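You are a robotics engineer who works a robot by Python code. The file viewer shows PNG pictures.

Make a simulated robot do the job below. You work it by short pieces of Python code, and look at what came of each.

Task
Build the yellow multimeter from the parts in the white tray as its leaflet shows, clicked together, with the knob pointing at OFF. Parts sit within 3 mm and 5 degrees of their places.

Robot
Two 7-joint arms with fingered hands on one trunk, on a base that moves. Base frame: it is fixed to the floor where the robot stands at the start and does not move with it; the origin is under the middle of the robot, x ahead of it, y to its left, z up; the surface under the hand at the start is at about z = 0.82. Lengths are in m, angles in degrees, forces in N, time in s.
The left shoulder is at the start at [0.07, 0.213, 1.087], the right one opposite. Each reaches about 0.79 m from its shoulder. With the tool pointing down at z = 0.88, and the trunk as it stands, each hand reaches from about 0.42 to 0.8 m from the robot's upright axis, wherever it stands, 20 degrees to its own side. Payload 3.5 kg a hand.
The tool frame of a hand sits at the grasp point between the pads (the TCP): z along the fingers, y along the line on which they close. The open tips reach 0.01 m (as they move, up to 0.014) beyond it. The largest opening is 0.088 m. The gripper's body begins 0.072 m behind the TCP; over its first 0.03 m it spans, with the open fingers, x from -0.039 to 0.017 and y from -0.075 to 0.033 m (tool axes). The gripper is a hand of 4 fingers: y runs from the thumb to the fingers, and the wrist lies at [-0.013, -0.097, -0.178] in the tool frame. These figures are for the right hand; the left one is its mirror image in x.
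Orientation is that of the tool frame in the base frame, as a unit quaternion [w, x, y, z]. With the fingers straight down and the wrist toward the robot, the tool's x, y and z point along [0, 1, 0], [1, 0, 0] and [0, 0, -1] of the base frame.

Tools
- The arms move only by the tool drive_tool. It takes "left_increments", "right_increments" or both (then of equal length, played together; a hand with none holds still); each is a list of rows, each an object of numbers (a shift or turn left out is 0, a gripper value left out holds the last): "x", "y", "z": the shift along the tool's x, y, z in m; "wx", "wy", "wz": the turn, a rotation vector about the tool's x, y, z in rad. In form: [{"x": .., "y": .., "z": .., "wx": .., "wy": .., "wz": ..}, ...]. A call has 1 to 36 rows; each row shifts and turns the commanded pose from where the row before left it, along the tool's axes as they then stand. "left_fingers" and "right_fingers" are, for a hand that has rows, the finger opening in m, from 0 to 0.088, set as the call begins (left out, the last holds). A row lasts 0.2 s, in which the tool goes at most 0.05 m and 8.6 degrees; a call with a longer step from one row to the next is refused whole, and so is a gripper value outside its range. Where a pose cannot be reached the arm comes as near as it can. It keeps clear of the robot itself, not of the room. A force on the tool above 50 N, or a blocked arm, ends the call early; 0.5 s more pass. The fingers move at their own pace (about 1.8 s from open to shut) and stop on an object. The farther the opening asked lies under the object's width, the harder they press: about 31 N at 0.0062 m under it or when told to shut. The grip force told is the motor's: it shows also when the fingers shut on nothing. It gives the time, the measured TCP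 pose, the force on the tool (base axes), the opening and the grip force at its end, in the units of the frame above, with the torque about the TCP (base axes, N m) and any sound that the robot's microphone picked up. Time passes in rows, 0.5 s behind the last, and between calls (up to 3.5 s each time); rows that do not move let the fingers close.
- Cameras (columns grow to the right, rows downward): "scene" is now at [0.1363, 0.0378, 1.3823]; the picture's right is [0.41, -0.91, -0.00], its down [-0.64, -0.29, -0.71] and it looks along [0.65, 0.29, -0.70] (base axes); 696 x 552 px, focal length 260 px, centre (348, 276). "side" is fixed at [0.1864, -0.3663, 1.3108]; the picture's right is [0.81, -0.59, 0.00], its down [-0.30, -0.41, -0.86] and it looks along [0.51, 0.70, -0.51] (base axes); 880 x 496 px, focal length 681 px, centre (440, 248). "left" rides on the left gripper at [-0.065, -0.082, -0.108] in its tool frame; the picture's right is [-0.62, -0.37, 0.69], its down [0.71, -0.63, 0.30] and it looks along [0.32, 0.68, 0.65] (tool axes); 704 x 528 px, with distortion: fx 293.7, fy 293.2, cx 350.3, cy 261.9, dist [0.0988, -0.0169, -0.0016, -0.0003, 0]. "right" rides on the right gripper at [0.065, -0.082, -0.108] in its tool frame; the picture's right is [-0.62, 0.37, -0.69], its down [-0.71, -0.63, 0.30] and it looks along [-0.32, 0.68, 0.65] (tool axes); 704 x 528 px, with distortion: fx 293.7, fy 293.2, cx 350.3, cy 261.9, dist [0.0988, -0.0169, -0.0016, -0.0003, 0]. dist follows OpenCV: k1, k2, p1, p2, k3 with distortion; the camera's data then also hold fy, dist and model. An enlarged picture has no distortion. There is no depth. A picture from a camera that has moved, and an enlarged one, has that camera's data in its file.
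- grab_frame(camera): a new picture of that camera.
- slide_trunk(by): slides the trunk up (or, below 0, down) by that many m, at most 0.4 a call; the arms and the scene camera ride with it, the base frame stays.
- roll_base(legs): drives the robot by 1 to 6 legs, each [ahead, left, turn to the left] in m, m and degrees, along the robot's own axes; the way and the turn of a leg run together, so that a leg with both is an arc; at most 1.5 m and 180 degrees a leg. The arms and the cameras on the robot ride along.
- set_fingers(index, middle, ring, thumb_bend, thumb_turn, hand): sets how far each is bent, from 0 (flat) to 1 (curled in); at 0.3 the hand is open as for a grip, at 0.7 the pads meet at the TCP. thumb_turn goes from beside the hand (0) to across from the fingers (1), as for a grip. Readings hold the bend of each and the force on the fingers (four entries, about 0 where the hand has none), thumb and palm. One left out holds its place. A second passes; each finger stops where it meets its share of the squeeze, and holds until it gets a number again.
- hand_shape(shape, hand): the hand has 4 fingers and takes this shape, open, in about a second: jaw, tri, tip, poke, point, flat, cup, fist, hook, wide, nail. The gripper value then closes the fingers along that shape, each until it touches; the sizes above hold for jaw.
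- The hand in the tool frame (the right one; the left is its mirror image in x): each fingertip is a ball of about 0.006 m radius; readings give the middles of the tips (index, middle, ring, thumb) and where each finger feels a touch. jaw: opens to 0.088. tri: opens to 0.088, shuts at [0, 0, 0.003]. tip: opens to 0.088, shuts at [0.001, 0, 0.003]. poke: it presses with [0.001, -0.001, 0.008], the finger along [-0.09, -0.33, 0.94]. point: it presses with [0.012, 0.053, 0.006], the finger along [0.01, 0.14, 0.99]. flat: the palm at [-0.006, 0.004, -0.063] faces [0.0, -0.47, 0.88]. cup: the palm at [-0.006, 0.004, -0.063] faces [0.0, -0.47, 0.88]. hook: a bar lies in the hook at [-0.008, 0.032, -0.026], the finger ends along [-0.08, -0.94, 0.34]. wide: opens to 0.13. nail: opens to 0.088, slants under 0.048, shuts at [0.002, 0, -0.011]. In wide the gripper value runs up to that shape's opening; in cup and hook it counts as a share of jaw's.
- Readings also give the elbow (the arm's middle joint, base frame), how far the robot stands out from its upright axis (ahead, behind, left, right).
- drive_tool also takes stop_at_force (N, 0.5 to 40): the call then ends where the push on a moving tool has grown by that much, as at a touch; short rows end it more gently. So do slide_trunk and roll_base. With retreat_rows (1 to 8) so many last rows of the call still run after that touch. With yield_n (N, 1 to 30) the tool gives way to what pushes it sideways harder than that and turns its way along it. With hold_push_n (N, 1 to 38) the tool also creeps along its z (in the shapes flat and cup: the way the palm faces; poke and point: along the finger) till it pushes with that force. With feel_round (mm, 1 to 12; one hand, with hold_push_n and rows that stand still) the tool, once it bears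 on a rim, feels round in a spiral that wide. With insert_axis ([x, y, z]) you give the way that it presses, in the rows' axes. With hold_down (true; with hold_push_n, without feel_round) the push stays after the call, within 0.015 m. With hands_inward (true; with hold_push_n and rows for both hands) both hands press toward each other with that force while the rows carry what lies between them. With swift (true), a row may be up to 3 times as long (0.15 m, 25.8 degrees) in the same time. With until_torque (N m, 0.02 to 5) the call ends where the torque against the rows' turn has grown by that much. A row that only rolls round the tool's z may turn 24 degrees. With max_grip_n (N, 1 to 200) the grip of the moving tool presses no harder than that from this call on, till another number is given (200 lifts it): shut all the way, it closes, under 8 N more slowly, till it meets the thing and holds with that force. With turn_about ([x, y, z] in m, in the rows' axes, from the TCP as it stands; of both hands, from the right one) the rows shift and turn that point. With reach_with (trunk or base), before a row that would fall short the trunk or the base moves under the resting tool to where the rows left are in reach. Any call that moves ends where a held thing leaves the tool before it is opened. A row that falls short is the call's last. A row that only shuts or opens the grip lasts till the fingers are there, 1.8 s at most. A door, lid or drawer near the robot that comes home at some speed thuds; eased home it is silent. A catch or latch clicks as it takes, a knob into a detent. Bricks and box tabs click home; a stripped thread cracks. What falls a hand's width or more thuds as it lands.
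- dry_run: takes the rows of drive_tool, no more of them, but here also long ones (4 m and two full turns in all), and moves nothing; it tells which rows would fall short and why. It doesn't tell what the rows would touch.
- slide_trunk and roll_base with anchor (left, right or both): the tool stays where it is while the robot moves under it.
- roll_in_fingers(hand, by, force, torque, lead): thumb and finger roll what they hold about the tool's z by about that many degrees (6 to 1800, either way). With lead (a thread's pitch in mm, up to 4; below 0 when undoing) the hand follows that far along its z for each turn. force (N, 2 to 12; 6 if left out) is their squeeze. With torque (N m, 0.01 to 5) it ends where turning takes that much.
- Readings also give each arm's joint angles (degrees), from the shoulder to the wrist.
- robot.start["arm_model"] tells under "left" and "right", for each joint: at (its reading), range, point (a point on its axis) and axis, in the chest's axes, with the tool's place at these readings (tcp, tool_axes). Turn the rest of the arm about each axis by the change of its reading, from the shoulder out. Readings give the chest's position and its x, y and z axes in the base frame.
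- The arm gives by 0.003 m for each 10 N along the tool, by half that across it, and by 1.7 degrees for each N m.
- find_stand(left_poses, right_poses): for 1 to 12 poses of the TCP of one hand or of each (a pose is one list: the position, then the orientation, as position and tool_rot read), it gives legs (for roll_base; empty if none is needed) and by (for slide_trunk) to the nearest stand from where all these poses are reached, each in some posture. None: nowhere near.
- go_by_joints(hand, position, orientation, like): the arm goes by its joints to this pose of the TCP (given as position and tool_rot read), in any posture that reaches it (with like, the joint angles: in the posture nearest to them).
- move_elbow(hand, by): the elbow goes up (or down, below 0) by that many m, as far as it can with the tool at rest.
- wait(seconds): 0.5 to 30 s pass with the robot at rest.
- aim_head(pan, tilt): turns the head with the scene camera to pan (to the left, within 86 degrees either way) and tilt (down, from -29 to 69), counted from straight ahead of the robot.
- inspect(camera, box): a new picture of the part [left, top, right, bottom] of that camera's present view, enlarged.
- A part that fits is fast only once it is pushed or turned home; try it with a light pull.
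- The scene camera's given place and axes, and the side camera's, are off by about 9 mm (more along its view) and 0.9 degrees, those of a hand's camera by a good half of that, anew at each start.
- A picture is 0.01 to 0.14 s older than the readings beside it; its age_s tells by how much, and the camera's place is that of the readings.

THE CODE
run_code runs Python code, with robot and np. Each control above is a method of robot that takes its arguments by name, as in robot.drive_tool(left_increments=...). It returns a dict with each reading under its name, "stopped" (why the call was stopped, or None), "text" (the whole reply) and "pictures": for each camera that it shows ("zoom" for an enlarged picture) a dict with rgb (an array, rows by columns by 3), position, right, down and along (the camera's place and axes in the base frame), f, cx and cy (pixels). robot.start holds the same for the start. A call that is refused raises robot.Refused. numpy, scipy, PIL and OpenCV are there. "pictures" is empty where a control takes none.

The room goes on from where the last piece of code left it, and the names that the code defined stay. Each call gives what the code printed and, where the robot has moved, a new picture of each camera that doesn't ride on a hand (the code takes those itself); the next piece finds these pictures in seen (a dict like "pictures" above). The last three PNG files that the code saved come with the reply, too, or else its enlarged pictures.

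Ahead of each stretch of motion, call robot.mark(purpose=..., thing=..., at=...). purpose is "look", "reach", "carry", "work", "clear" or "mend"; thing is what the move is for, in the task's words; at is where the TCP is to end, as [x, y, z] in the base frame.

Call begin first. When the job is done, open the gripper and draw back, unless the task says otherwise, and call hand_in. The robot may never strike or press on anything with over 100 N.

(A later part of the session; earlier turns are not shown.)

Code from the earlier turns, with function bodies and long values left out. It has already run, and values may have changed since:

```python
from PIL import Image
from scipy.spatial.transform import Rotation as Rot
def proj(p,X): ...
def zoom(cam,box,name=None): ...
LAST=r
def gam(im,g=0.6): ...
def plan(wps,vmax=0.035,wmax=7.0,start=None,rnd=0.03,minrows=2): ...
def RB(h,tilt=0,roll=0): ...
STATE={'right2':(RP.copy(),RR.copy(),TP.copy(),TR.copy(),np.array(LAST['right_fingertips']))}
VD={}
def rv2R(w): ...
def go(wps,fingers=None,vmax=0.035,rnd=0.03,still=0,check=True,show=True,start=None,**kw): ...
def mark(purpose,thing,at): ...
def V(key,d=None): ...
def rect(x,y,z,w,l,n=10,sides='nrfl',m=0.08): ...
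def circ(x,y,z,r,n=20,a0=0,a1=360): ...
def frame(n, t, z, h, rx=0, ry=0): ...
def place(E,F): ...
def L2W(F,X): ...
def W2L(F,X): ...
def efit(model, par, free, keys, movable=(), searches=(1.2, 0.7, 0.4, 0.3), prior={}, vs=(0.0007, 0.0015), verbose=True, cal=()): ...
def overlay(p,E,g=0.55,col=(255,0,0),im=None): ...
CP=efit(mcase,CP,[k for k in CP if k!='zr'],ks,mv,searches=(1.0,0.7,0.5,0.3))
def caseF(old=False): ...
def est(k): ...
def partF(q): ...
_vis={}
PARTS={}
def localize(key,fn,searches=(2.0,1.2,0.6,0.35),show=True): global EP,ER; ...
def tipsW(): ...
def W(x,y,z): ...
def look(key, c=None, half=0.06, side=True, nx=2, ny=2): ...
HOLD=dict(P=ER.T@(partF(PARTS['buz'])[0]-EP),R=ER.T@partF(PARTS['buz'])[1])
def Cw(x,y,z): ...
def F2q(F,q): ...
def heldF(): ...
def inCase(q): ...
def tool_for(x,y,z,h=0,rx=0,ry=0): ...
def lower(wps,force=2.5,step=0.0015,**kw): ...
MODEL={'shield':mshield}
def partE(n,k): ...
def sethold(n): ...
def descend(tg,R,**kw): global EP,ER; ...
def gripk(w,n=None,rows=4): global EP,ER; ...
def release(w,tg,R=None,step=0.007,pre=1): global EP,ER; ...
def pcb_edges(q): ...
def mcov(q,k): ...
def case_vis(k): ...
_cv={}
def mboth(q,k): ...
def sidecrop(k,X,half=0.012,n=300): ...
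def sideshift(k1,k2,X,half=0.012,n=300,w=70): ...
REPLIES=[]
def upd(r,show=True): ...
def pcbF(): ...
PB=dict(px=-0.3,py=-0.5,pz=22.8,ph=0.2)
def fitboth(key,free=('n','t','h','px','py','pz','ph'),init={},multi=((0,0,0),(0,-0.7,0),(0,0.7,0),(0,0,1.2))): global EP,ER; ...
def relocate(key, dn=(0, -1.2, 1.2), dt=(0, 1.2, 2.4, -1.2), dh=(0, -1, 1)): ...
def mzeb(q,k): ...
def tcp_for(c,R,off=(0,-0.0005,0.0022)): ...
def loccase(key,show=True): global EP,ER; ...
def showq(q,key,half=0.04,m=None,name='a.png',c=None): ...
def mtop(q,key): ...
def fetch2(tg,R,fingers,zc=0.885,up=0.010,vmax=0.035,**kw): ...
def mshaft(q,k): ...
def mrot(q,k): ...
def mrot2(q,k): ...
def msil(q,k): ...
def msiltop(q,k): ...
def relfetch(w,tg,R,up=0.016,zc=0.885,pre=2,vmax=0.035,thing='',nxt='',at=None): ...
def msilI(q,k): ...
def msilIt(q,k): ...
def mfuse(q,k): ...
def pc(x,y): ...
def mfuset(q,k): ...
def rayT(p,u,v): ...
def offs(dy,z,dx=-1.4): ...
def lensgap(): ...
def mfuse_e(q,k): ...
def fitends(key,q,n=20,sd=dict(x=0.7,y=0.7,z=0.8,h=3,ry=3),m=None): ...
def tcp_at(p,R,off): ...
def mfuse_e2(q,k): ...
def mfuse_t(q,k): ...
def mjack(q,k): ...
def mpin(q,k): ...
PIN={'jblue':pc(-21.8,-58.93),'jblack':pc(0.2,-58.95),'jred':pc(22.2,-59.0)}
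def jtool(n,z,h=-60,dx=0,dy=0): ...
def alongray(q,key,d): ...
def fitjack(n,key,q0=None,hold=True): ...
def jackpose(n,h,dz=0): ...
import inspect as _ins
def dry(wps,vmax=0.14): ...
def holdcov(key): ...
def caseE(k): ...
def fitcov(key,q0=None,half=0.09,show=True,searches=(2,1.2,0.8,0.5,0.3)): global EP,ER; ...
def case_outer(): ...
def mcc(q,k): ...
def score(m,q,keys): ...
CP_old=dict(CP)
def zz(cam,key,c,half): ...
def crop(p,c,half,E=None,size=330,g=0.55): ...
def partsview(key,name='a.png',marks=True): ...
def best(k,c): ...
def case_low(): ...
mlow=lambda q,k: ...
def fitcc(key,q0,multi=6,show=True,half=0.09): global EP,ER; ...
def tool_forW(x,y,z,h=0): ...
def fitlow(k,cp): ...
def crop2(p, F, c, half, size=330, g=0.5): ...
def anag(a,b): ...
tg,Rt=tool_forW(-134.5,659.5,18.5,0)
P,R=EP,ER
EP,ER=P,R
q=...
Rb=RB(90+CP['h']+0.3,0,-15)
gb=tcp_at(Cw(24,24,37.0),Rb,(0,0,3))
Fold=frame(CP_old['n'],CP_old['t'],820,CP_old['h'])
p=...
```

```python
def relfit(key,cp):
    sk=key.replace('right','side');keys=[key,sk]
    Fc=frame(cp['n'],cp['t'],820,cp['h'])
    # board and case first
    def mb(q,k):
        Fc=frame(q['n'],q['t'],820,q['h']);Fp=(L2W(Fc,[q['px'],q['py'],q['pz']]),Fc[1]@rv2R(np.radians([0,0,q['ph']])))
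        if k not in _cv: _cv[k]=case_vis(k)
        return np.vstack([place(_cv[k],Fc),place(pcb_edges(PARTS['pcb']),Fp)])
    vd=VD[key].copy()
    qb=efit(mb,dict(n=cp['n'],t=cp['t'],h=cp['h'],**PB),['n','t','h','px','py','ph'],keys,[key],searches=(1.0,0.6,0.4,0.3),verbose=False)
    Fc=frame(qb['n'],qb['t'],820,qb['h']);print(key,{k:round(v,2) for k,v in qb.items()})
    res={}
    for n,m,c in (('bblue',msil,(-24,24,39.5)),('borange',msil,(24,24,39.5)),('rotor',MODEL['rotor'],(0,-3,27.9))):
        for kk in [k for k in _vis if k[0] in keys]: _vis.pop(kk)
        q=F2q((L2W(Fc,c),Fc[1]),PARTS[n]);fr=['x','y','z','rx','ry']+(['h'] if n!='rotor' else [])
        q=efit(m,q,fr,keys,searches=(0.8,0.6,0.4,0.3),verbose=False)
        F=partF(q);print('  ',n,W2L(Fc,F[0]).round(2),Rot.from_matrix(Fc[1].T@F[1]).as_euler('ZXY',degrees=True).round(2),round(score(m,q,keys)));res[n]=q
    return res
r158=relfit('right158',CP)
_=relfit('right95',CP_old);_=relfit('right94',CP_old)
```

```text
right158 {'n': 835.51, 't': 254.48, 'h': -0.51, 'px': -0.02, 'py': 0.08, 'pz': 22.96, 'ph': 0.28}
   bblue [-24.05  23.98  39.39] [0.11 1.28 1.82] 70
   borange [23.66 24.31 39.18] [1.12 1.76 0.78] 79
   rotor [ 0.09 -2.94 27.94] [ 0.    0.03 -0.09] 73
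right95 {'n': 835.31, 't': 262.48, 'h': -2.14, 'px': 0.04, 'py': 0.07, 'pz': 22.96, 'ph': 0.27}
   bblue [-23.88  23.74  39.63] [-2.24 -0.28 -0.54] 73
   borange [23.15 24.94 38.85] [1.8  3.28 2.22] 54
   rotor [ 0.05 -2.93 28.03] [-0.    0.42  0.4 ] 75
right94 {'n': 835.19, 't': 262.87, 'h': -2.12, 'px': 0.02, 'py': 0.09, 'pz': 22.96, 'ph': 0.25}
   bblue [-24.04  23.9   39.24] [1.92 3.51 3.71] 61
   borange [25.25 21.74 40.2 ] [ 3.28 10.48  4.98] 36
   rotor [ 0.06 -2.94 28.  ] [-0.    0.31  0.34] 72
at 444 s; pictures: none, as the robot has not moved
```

```python
CP.update(n=835.51,t=254.48,h=-0.51);EP,ER=est('right158')
def pulltest(c,R,key,w,up=0.0035,n=4,off=(0,0,3)):
    global EP,ER
    tg=tcp_at(c,R,off)
    descend(tg,R,stop_at_force=4)
    gripk(w,n,rows=5)
    r=go([(EP+[0,0,up],ER)],vmax=0.001,rnd=0.0005,check=False,still=2)
    print(LAST['right_fingertips'],LAST.get('right_touch'))
    look(key,c=Cw(0,10,30))
    sk=key.replace('right','side');p=V(sk)[0]
    E=np.vstack([place(case_low(),caseF())]+[place(rect(x,24,39.5,11.5,8.5,5),caseF()) for x in (-24,24)]+[place(circ(0,-3,39.4,5.2,12),caseF())]+[place(circ(*PIN[j],37,6.2,12),caseF()) for j in PIN])
    Image.fromarray(overlay(p,E,g=0.6)).resize((1408,794),Image.LANCZOS).save('a.png')
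    p=zz('right',key,c,0.03);Image.fromarray(gam(p['rgb'],0.6)).save('b.png')
pulltest(Cw(23.9,24,37.0),Rb,'right159',0.006)
```

```text
t 445.5 stop: None | B [0.8598 0.2297 0.8597] read-cam [-1.5  1.4  0.3] h 89.75 tilt -0.07 -14.86 F [0.0, 0.1, 0.2] T [-0.02, 0.03, -0.01] w 0.0224 gf 0.1 ff [0.0, 0.1, 0.0, 0.0, 0.0, 0.1]
   > right joints allow a turn about the tool's z of: [180.0, -30.0]
t 447.3 stop: None | B [0.8598 0.23   0.8594] read-cam [-1.4  1.4  0.4] h 89.74 tilt -0.05 -14.84 F [0.7, -0.1, -0.2] T [0.0, -0.03, -0.01] w 0.0092 gf 4.6 ff [3.0, 0.1, 0.0, 0.0, 3.3, 0.0]
   > right joints allow a turn about the tool's z of: [180.0, -30.0]
   > heard: snap
tips [[0.0012, 0.0096, 0.0033], [-0.0072, -0.0036, -0.046], [-0.0214, -0.005, -0.0521], [-0.0003, -0.0107, 0.0029]] {'right_touch': [[0.0013, 0.0053, 0.0026], None, None, [-0.0007, -0.0062, 0.0023]]}
t 449.0 stop: None | B [0.8588 0.2301 0.8621] read-cam [-0.8  0.1 -1.3] h 89.73 tilt 0.00 -14.93 F [-1.4, 0.5, -1.9] T [0.03, -0.01, 0.01] w 0.0091 gf 4.1 ff [3.2, 0.0, 0.0, 0.0, 2.8, 0.0]
   > right joints allow a turn about the tool's z of: [180.0, -30.0]
[[0.0012, 0.0096, 0.0033], [-0.0072, -0.0036, -0.046], [-0.0214, -0.005, -0.0521], [-0.0003, -0.0107, 0.0029]] [[0.001, 0.0064, 0.0032], None, None, [0.0001, -0.0063, 0.0019]]
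at 449 s; pictures: scene, side, a.png, b.png
```

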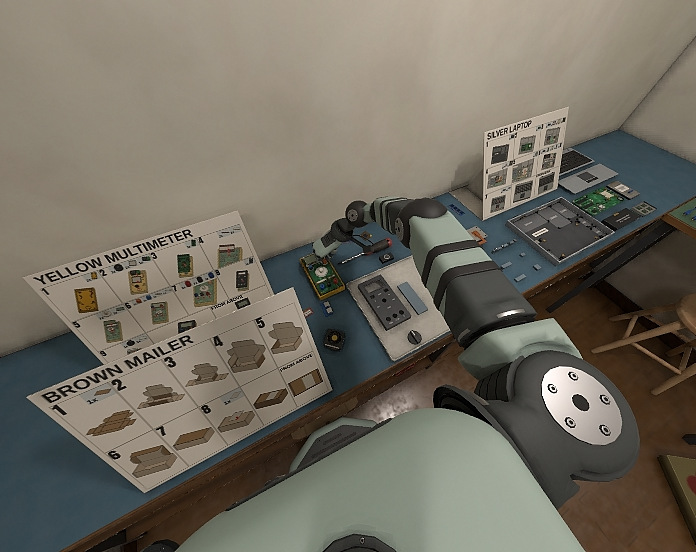

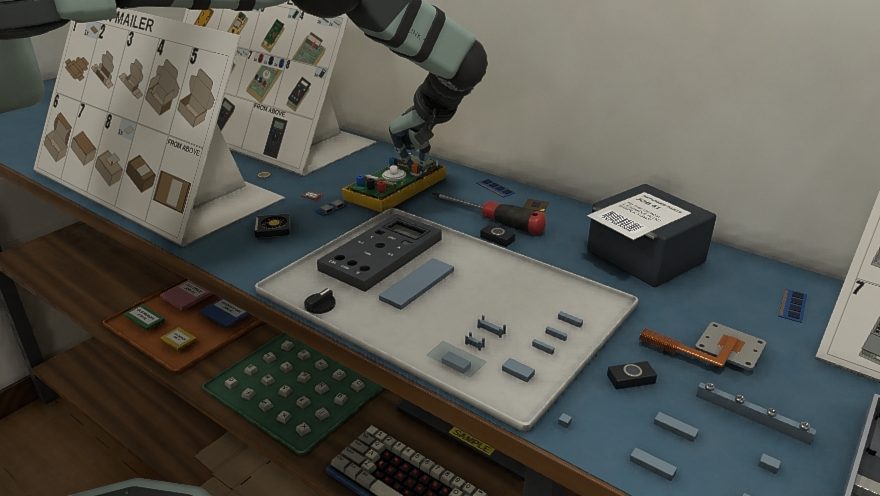

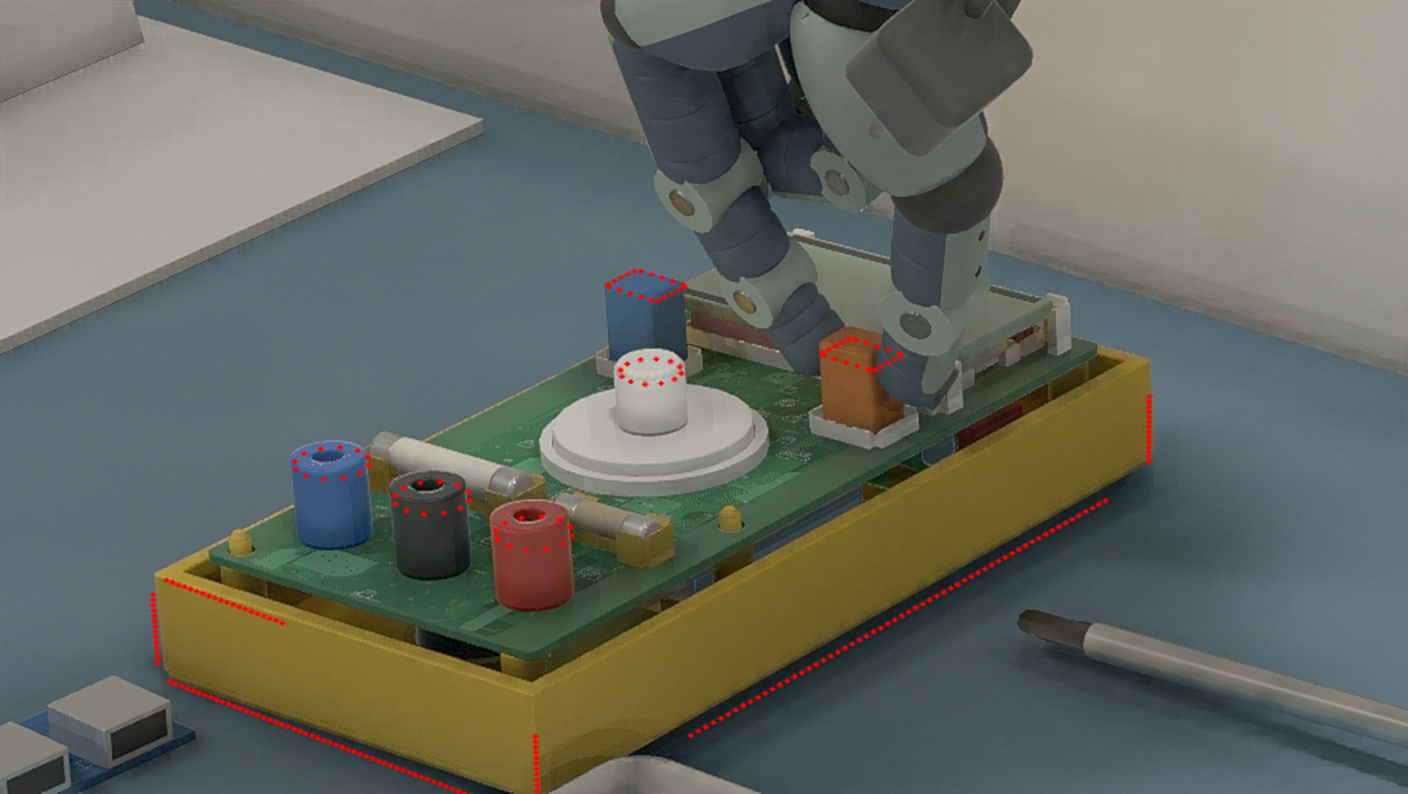

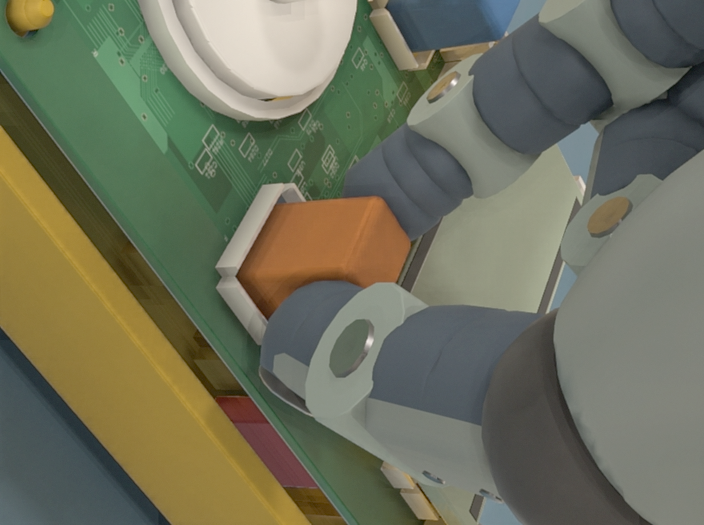

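```python
mark("mend","orange button",EP-[0,0,0.003])
r=go([(EP-[0,0,0.0032],ER)],vmax=0.001,rnd=0.0005,check=False,stop_at_force=4)
Rc=RB(90+PARTS['cov']['h'],0,-2)
gc=L2W(partF(PARTS['cov']),[0,-8,-5.5])
r=relfetch(0.021,gc+[0,0,0.026],Rc,up=0.016,zc=0.882,thing='orange button',nxt='dark cover',at=gc)
P,R=EP,ER; upd(robot.hand_shape(shape='wide',hand='right')); EP,ER=P,R
look('right160',c=gc)
localize('right160',lambda k:partE('cov',k),searches=(4,3,2,1.2,0.6,0.35))
showq(PARTS['cov'],'right160',0.09)
c=Cw(0,0,25);u,v=proj(seen['scene'],c)[0]
p=zoom('scene',[u-40,v-32,u+40,v+32]);Image.fromarray(gam(p['rgb'],0.6)).resize((1044,828),Image.LANCZOS).save('c.png')
```

```text
t 450.5 stop: None | B [0.8592 0.2286 0.8582] read-cam [-0.3  2.  -0.4] h 89.74 tilt -0.06 -14.97 F [0.7, -0.2, -1.0] T [-0.02, 0.0, 0.0] w 0.0103 gf 3.9 ff [2.8, 0.0, 0.1, 0.0, 3.6, 0.1]
   > right joints allow a turn about the tool's z of: [180.0, -30.0]
t 452.9 stop: None | B [0.861  0.2298 0.8754] read-cam [-2.3 -0.9  0.2] h 89.79 tilt 0.03 -14.83 F [0.7, 0.3, -0.3] T [0.02, -0.02, 0.01] w 0.022 gf 0.0 ff [0.0, 0.0, 0.0, 0.0, 0.0, 0.0]
   > right joints allow a turn about the tool's z of: [180.0, -30.0]
t 455.4 stop: None | B [0.6501 0.1329 0.8587] read-cam [-0.6  0.4  0.4] h 89.89 tilt -0.06 -2.19 F [-0.5, -0.2, -0.9] T [-0.03, 0.02, -0.01] w 0.022 gf 0.0 ff [0.1, 0.0, 0.0, 0.0, 0.0, 0.0]
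   > right joints allow a turn about the tool's z of: [100.0, -110.0]
t 456.3 stop: None | B [0.6486 0.1337 0.8587] read-cam [-0.3  0.8  2.7] h 89.92 tilt -0.01 -2.16 F [-0.1, -0.3, 0.0] T [0.01, 0.0, 0.02] w 0.1281 gf 0.0 ff [0.0, 0.1, 0.0, 0.1, 0.0, 0.0]

   right160 inl 164/200 med 0.048 (array([1. , 0.2, 1.2]), array([ 0.03, -0.09,  0.02]))
tool [-133.56  649.78   40.11] h 89.94 tilt -0.02 -2.25 vs read [ 1.4 -0.5 -1.3]
at 456 s; pictures: scene, side, a.png, c.png
```

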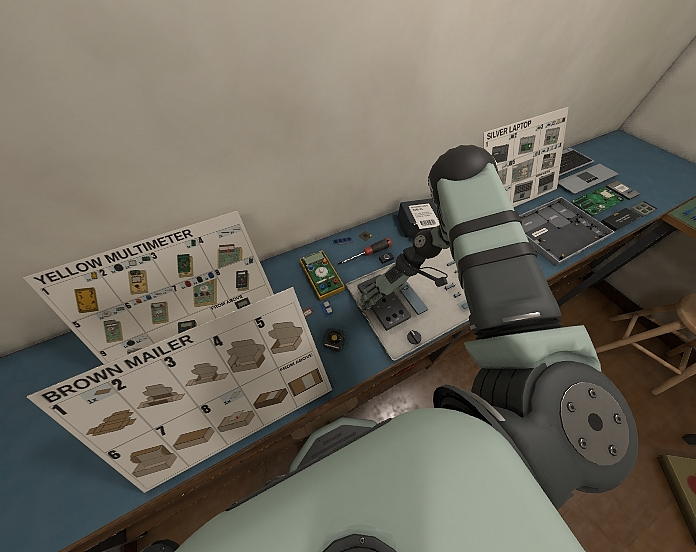

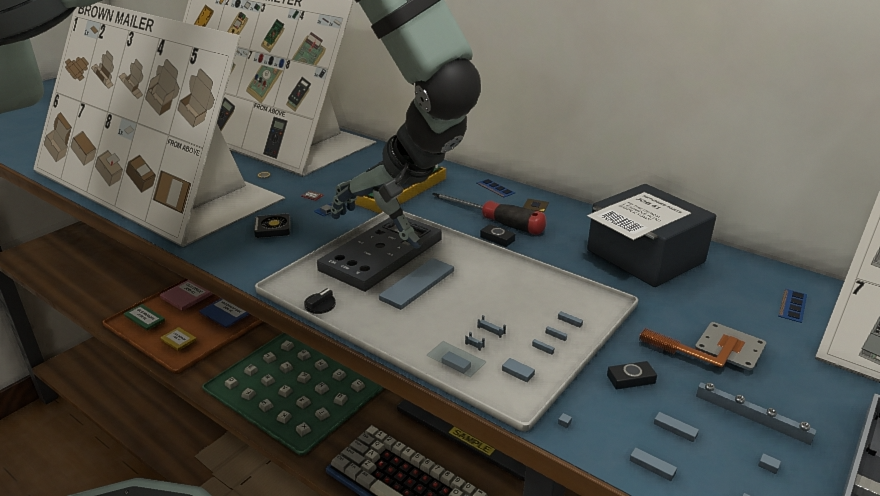

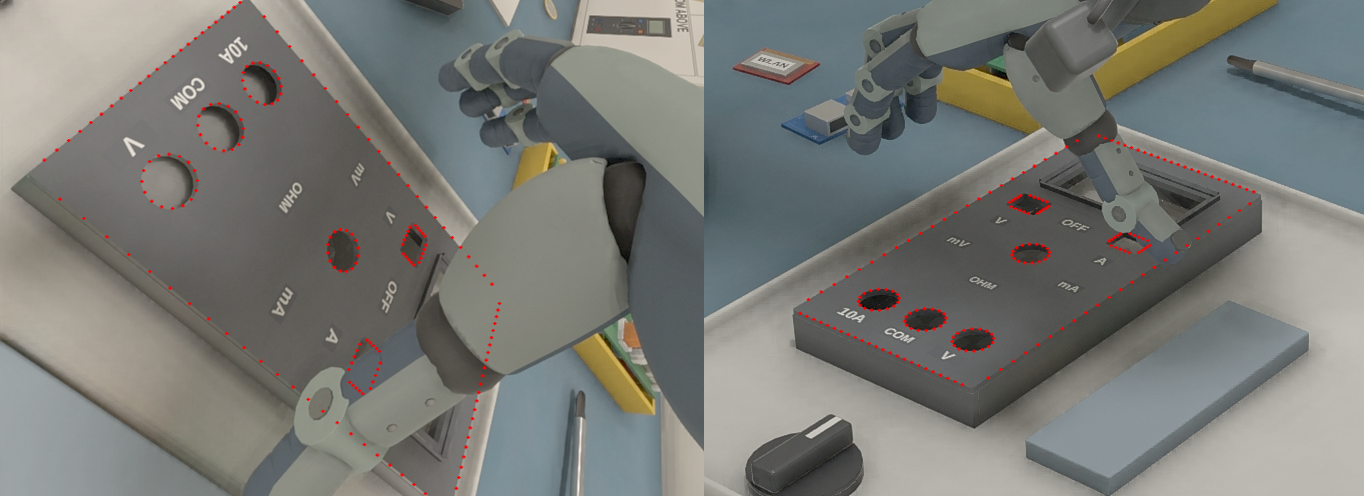

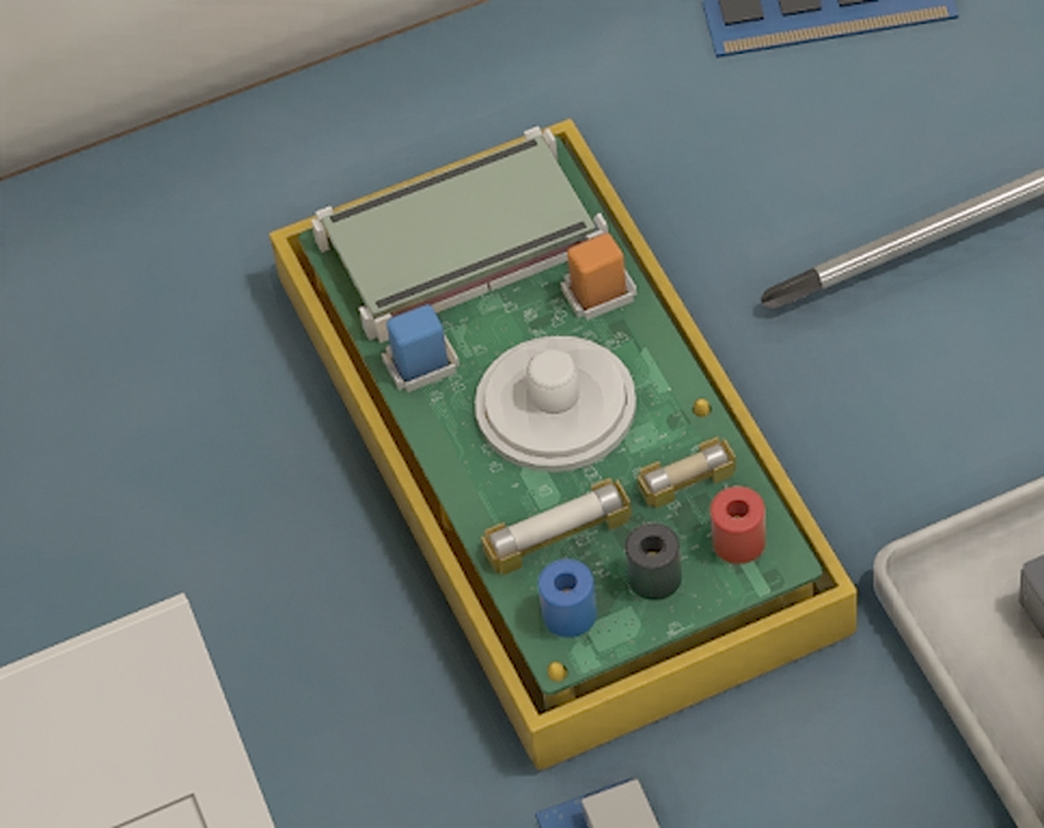

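```python
gc=L2W(partF(PARTS['cov']),[0,-9,-5.5])
r=descend(gc,Rc,fingers=0.100,stop_at_force=4)
r=gripk(0.076,8,rows=6)
look('right161',c=gc)
q=efit(mcov,dict(PARTS['cov'],rx=0,ry=0),['x','y','h'],['side161'],searches=(3,2,1.2,0.6,0.35))
PARTS['cov'].update({k:q[k] for k in ('x','y','z','h','rx','ry')})
localize('right161',lambda k:partE('cov',k),searches=(3,2,1.2,0.6,0.35))
print([W2L(partF(q),t).round(1) for t in tipsW()])
sethold('cov')
showq(q,'right161',0.07)
```

```text
t 458.1 stop: None | B [0.6516 0.1337 0.8346] read-cam [-0.8  0.5 -0.2] h 90.36 tilt -0.02 -2.16 F [0.5, -0.2, -1.3] T [-0.04, 0.01, 0.01] w 0.1011 gf 0.0 ff [0.0, 0.0, 0.1, 0.1, 0.1, 0.1]
   > right joints allow a turn about the tool's z of: [100.0, -110.0]
t 460.3 stop: None | B [0.6509 0.1326 0.8349] read-cam [-1.3  0.7 -0. ] h 90.35 tilt 0.10 -1.69 F [0.5, 0.2, 0.9] T [-0.07, -0.04, -0.03] w 0.0821 gf 8.2 ff [5.7, 2.8, 1.2, 0.1, 9.4, 0.0]
   > right joints allow a turn about the tool's z of: [100.0, -110.0]
tips [[0.0048, 0.0442, 0.0034], [-0.0084, 0.0453, 0.0041], [-0.0232, 0.0455, 0.0002], [0.0002, -0.0492, 0.0023]] {'right_touch': [[0.0058, 0.0397, -0.0036], [-0.0089, 0.0399, 0.0025], [-0.0231, 0.0401, -0.0001], [-0.0003, -0.0429, -0.0057]]}
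x=-132.65(0.07) y=660.20(0.05) h=-0.27(0.07)
   side161 inl 157/200 med 0.111 

   right161 inl 152/200 med 0.059 (array([-0.2,  1.4,  0.3]), array([-0.12, -0.17, -0.15]))
tool [-133.51  651.58   15.18] h 90.20 tilt 0.27 -1.82 vs read [1.7 0.4 0.3]
[array([-45. , -13.7,  -8.8]), array([-46.2,  -0.5,  -9.1]), array([-46.5,  14.2,  -4.7]), array([48.4, -8.3, -7.1])]
hold [-8.77 -0.91 -4.74]
at 460 s; pictures: scene, side, a.png
```

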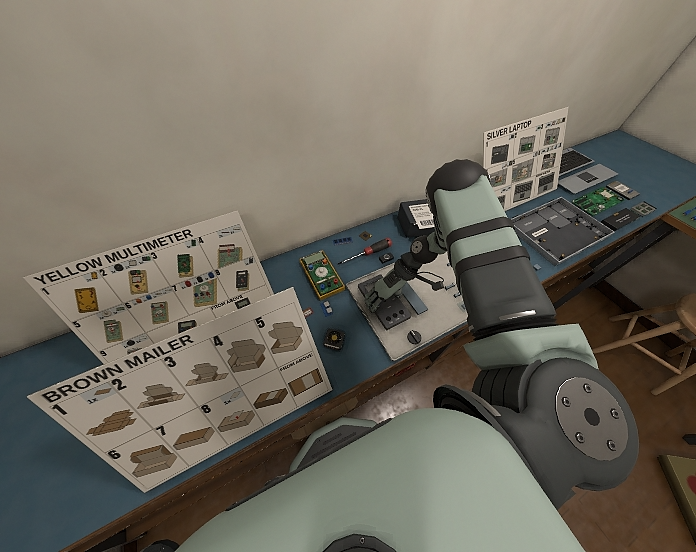

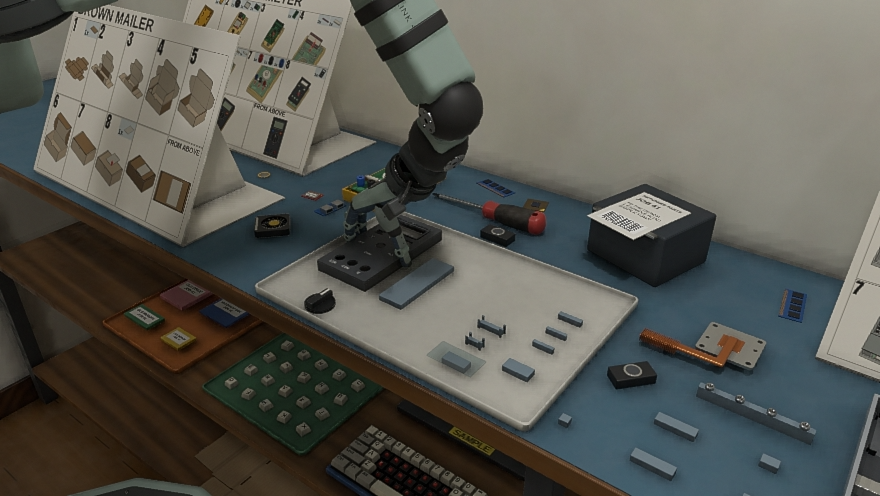

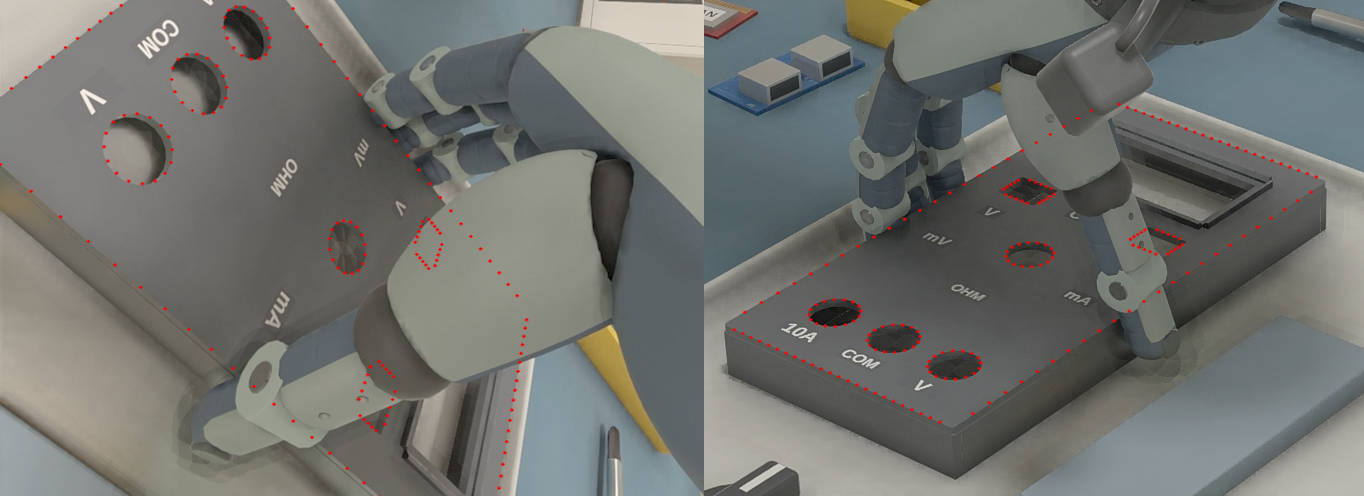

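```python
tgh,Rh=tool_for(0,0,67,0,-2.0,0)
mark("carry","dark cover",tool_for(0,0,36.1)[0])
d=(tgh-EP);d[2]=0;u=d/np.linalg.norm(d)
p1=EP+u*0.015;p1[2]=tgh[2]+0.002
rows=plan([(EP+[0,0,0.008],ER)],vmax=0.004,start=(EP,ER),minrows=2)[:0]
r=go([(EP+[0,0,0.02],ER),(p1,ER),(tgh+[0,0,0.002]-u*0.02,Rh),(tgh,Rh)],vmax=0.014,rnd=0.012,still=1)
print(LAST['right_fingertips'],LAST.get('right_touch'))
look('right162',c=Cw(0,0,40))
EP,ER=est('right162')
def holdmulti(key):
    q=F2q(heldF(),PARTS['cov']);C=[]
    for drx in (0,2,4,-2):
        for dz in (0,-1.5):
            qq=dict(q);qq['rx']+=drx;qq['z']+=dz
            qq=efit(mcov,qq,['x','y','z','h','rx','ry'],[key],searches=(2,1.2,0.8,0.5,0.3),verbose=False);C.append((score(mcov,qq,[key]),qq))
    C.sort(key=lambda a:-a[0]);print([round(c[0]) for c in C]);q=C[0][1]
    F=partF(q);HOLD.update(P=ER.T@(F[0]-EP),R=ER.T@F[1]);return q
def fitcov2(key,q0,half=0.09,searches=(2,1.2,0.8,0.5,0.3)):
    global EP,ER
    sk=key.replace('right','side')
    for k in (key,sk): _cv[k]=case_vis(k)
    m=lambda q,k: np.vstack([mcov(q,k),place(_cv[k],frame(q['cn'],q['ct'],820,q['ch']))])
    q=efit(m,dict(q0,cn=CP['n'],ct=CP['t'],ch=CP['h']),['x','y','z','h','rx','ry','cn','ct','ch'],[key,sk],[key],searches=searches,vs=(0.001,0.002))
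    CP.update(n=q['cn'],t=q['ct'],h=q['ch'])
    EP,ER=est(key);F=partF(q);HOLD.update(P=ER.T@(F[0]-EP),R=ER.T@F[1])
    print('cover in case',*inCase(q),'hold',(HOLD['P']*1000).round(2),Rot.from_matrix(HOLD['R']).as_euler('ZXY',degrees=True).round(2))
    print([W2L(partF(q),t).round(1) for t in tipsW()])
    showq(q,key,half,m=m,c=Cw(0,-10,35));return q
q=holdmulti('right162');CP.update(n=836.3,t=254.3)
q=fitcov2('right162',q)
```

```text
t 464.7 stop: None | B [0.8267 0.2549 0.883 ] read-cam [-1.1  0.1  0.7] h 90.14 tilt -0.08 -0.09 F [-0.6, 1.0, -0.8] T [0.05, 0.02, 0.01] w 0.0792 gf 8.1 ff [4.4, 3.0, 1.0, 0.0, 8.0, 0.0]
   > right joints allow a turn about the tool's z of: [180.0, -20.0]
[[0.0052, 0.0434, 0.0026], [-0.0094, 0.0435, 0.0024], [-0.0229, 0.0441, -0.0002], [0.0002, -0.0492, 0.0023]] [[0.0055, 0.0396, 0.0021], [-0.009, 0.0401, 0.003], [-0.0229, 0.04, 0.0], [0.0012, -0.0435, -0.0011]]
[114, 114, 77, 74, 57, 56, 53, 46]
x=-254.59(0.08) y=835.51(0.09) z=65.53(0.06) h=-0.71(0.05) rx=-3.58(0.02) ry=2.94(0.05) cn=835.73(0.07) ct=254.16(0.05) ch=-0.60(0.05)
   right162 inl 254/409 med 0.069 (array([ 0.2,  1.2, -0.2]), array([ 0.01, -0.01,  0.08]))
   side162 inl 338/418 med 0.071 
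cover in case [-0.43 -0.22 65.53] [-0.02 -3.58  2.95] hold [-8.31 -1.53 -2.68] [  90.85    3.68 -177.14]
[array([-44.4, -13.8,  -8.4]), array([-44.7,   0.7,  -7.3]), array([-45.7,  14. ,  -3.9]), array([48. , -7.5, -3.1])]
at 465 s; pictures: scene, side, a.png
```

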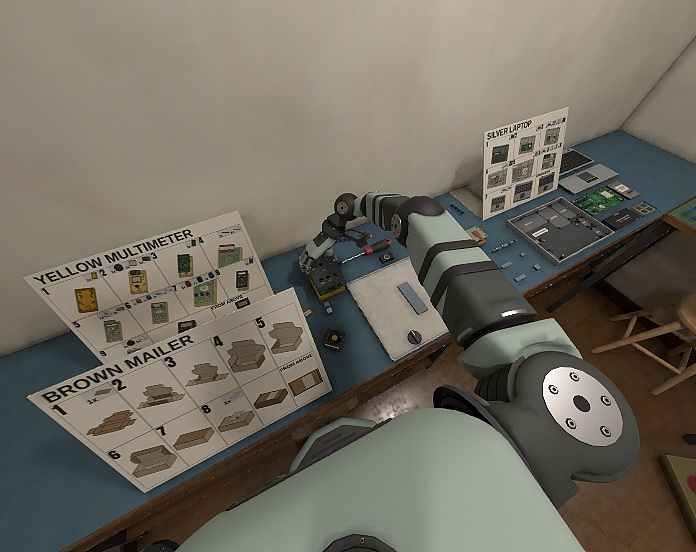

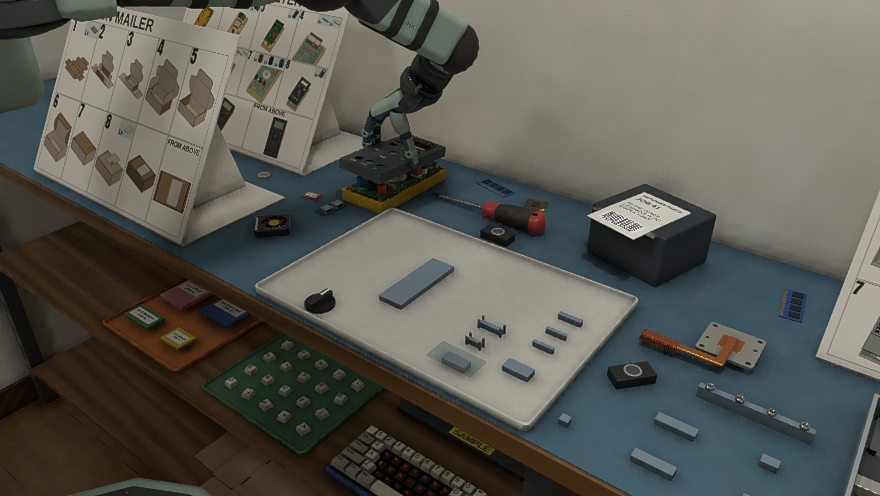

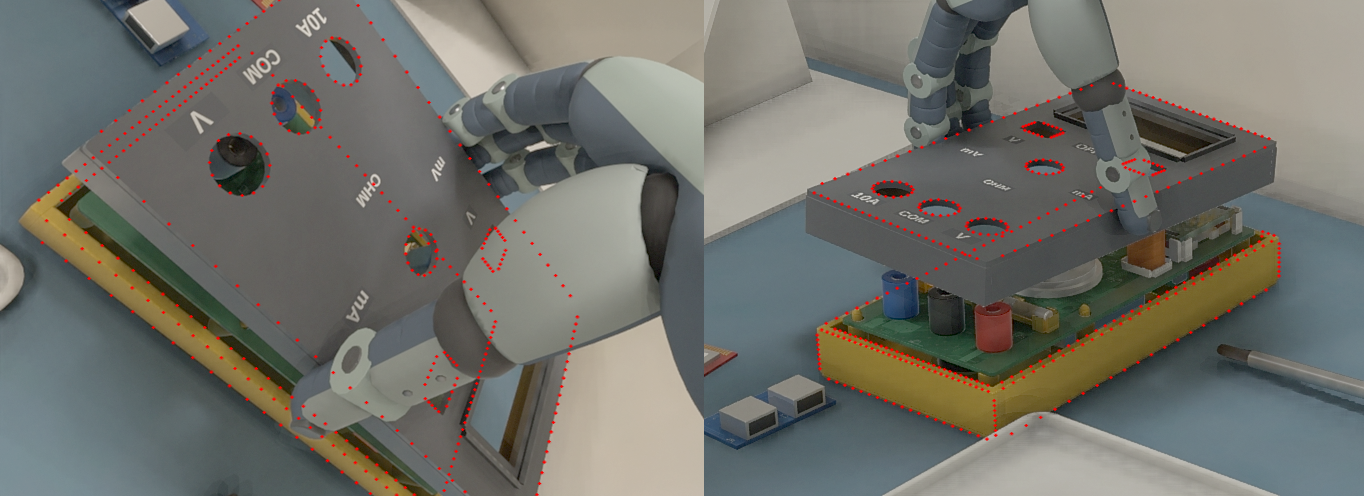

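```python
tg,Rt=tool_for(0.0,0.1,44.5,0.1)
mid=np.r_[tg[:2],EP[2]-0.008]
r=go([(mid,Rt),(tg,Rt)],vmax=0.005,rnd=0.003,stop_at_force=2.5)
print(LAST['right_fingertips'],LAST.get('right_touch'))
look('right163',c=Cw(0,0,30))
EP,ER=est('right163')
q=holdmulti('right163')
q=fitcov2('right163',q)
```

```text
t 466.4 stop: None | B [0.8266 0.2549 0.8624] read-cam [-1.3  0.3 -1.6] h 90.14 tilt 2.58 -3.34 F [0.2, 1.2, -0.6] T [0.02, 0.04, -0.02] w 0.0792 gf 8.0 ff [4.4, 3.0, 1.0, 0.0, 7.9, 0.1]
   > right joints allow a turn about the tool's z of: [170.0, -20.0]
[[0.0052, 0.0434, 0.0026], [-0.0094, 0.0435, 0.0024], [-0.0229, 0.0441, -0.0002], [0.0002, -0.0492, 0.0023]] [[0.0048, 0.0396, 0.0022], [-0.0095, 0.0397, 0.0033], [-0.0226, 0.0395, 0.0003], [0.001, -0.0436, -0.0012]]
[109, 109, 109, 85, 81, 81, 80, 50]
x=-253.48(0.09) y=833.63(0.11) z=45.33(0.06) h=-0.70(0.05) rx=-0.28(0.03) ry=0.36(0.05) cn=835.94(0.06) ct=254.31(0.06) ch=-0.56(0.05)
   right163 inl 205/409 med 0.083 (array([-1.3, -0.3, -0.9]), array([ 0.12, -0.18,  0.14]))
   side163 inl 336/418 med 0.073 
cover in case [ 0.85 -2.3  45.33] [-0.14 -0.28  0.36] hold [-8.27 -2.03 -2.94] [  90.96    3.87 -177.18]
[array([-44.8, -13.8,  -8.7]), array([-45.2,   0.7,  -7.5]), array([-46.2,  14. ,  -4.1]), array([47.5, -7.3, -3.4])]
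at 466 s; pictures: scene, side, a.png
```

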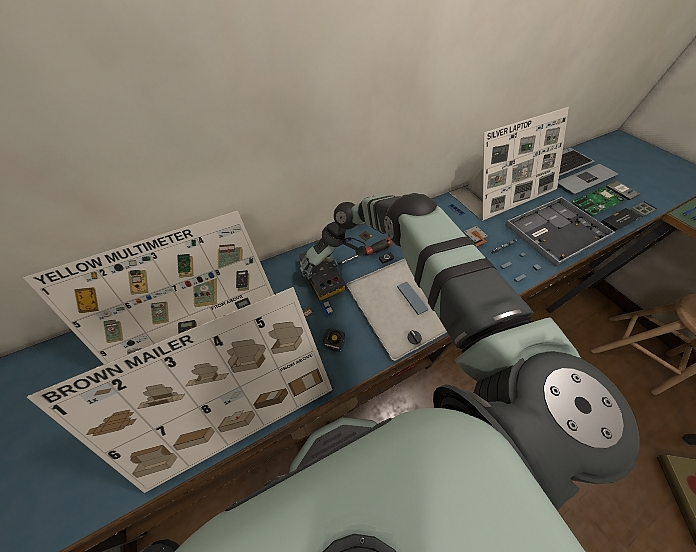

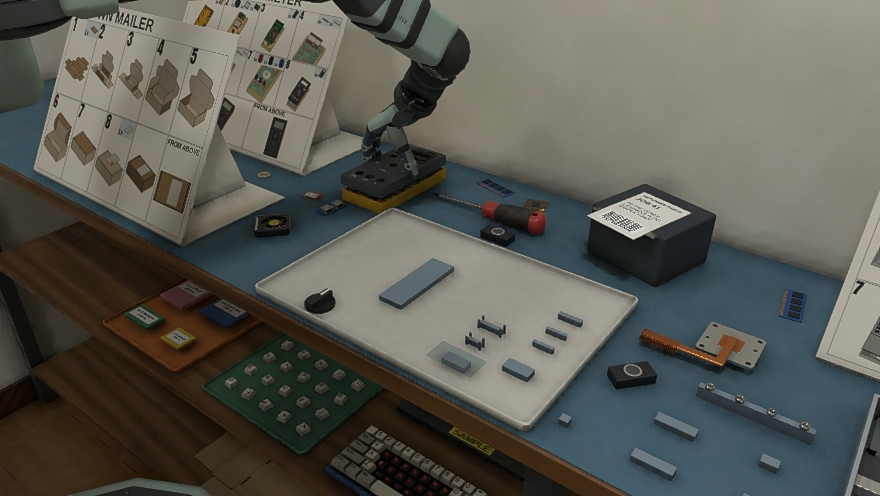

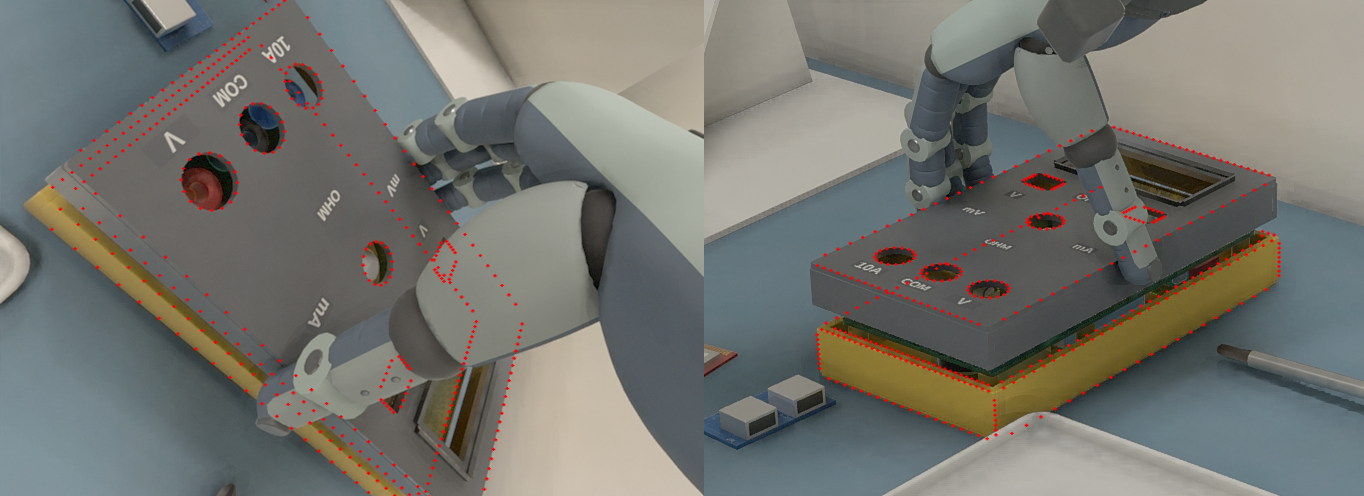

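```python
tg,Rt=tool_for(0.1,0.0,43.2,0.1)
r=go([(tg,Rt)],vmax=0.002,rnd=0.001,check=False,stop_at_force=2.5)
look('right164',c=Cw(0,0,30))
EP,ER=est('right164')
q=F2q(heldF(),PARTS['cov'])
q=fitcov2('right164',q)
```

```text
t 467.5 stop: None | B [0.8286 0.2563 0.8593] read-cam [-0.4 -0.2  0.6] h 90.61 tilt 3.18 -3.54 F [-0.6, 0.9, 0.6] T [0.0, 0.0, 0.0] w 0.0793 gf 8.1 ff [3.8, 2.9, 1.1, 0.0, 7.5, 0.0]
   > right joints allow a turn about the tool's z of: [170.0, -20.0]
x=-254.30(0.07) y=836.44(0.08) z=42.55(0.05) h=-0.09(0.05) rx=0.52(0.03) ry=-0.22(0.05) cn=835.96(0.06) ct=254.19(0.05) ch=-0.60(0.05)
   right164 inl 223/409 med 0.090 (array([-0.2, -0.3, -0.3]), array([ 0.02, -0.18,  0.15]))
   side164 inl 323/418 med 0.085 
cover in case [-0.11  0.48 42.55] [ 0.51  0.52 -0.22] hold [-8.24 -2.19 -2.73] [  90.87    3.24 -177.06]
[array([-45. , -13.8,  -8.4]), array([-45.9,   0.9,  -9. ]), array([-46.1,  13.6,  -5.4]), array([47.3, -7.4, -3. ])]
at 468 s; pictures: scene, side, a.png
```

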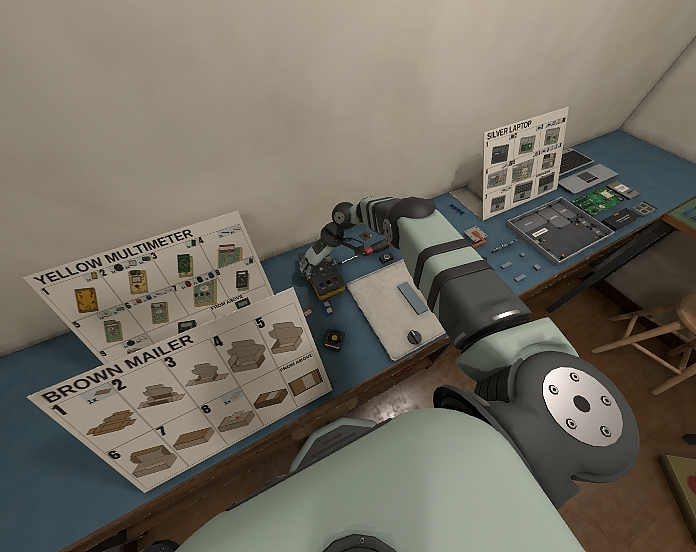

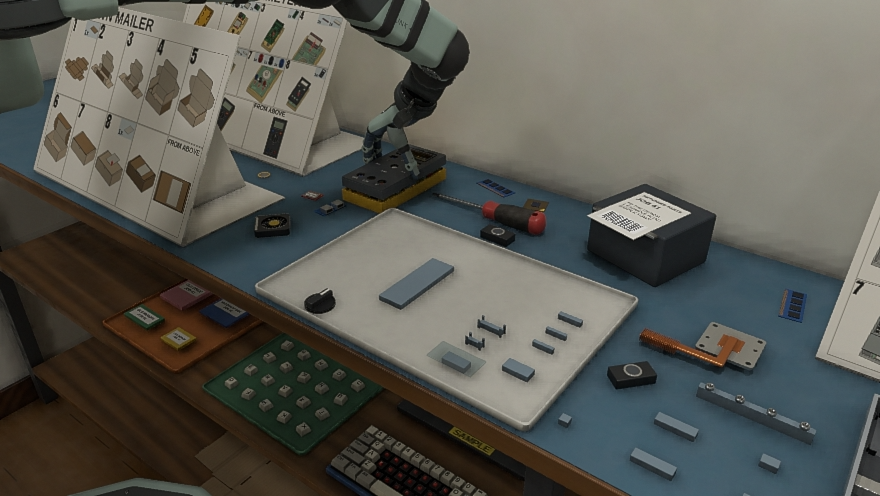

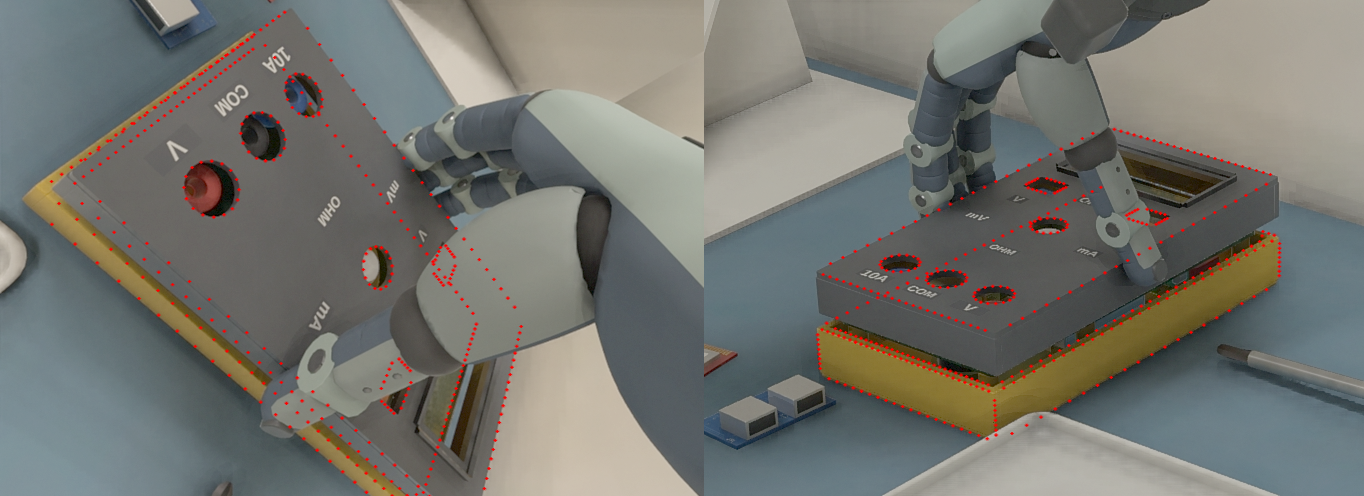

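```python
tg,Rt=tool_for(0.0,0.25,41.0,0.3,0.2,0)
tg2,_=tool_for(0.0,0.25,33.0,0.3,0.2,0)
r=lower([(tg,Rt),(tg2,Rt)],force=4.0,step=0.0013)
print(LAST['right_fingertips'],LAST.get('right_touch'))
look('right165',c=Cw(0,0,30))
EP,ER=est('right165')
q=holdmulti('right165')
q=fitcc('right165',q,multi=4)
```

```text
t 469.1 stop: stopped in row 6 (right hand): the force on the tool changed by as much as was asked; the commanded pose now lies on the row's line, as far along as the tool got | B [0.8294 0.2547 0.8585] read-cam [-2.6  1.5 -0.6] h 90.43 tilt 2.91 -3.37 F [-2.3, -0.7, 0.8] T [-0.01, -0.03, -0.02] w 0.0793 gf 8.0 ff [4.3, 3.3, 0.8, 0.0, 7.5, 0.0]
   > right joints allow a turn about the tool's z of: [170.0, -20.0]
   > stopped in row 6 (right hand): the force on the tool changed by as much as was asked; the commanded pose now lies on the row's line, as far along as the tool got
[[0.0052, 0.0434, 0.0026], [-0.0095, 0.0441, 0.0039], [-0.0232, 0.0434, -0.0009], [0.0002, -0.0492, 0.0023]] [[0.0043, 0.0398, 0.0025], [-0.0088, 0.0409, 0.0037], [-0.0231, 0.0403, 0.0006], [0.0005, -0.0443, -0.0013]]
[110, 109, 86, 85, 84, 81, 80, 72]
[477, 477, 477, 437]
case 836.0 254.46 -0.57 cover [-0.6   1.62 41.44] [ 0.29  1.36 -0.05] tool [-1.7 -6.2 38.1]
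at 469 s; pictures: scene, side, a.png
```

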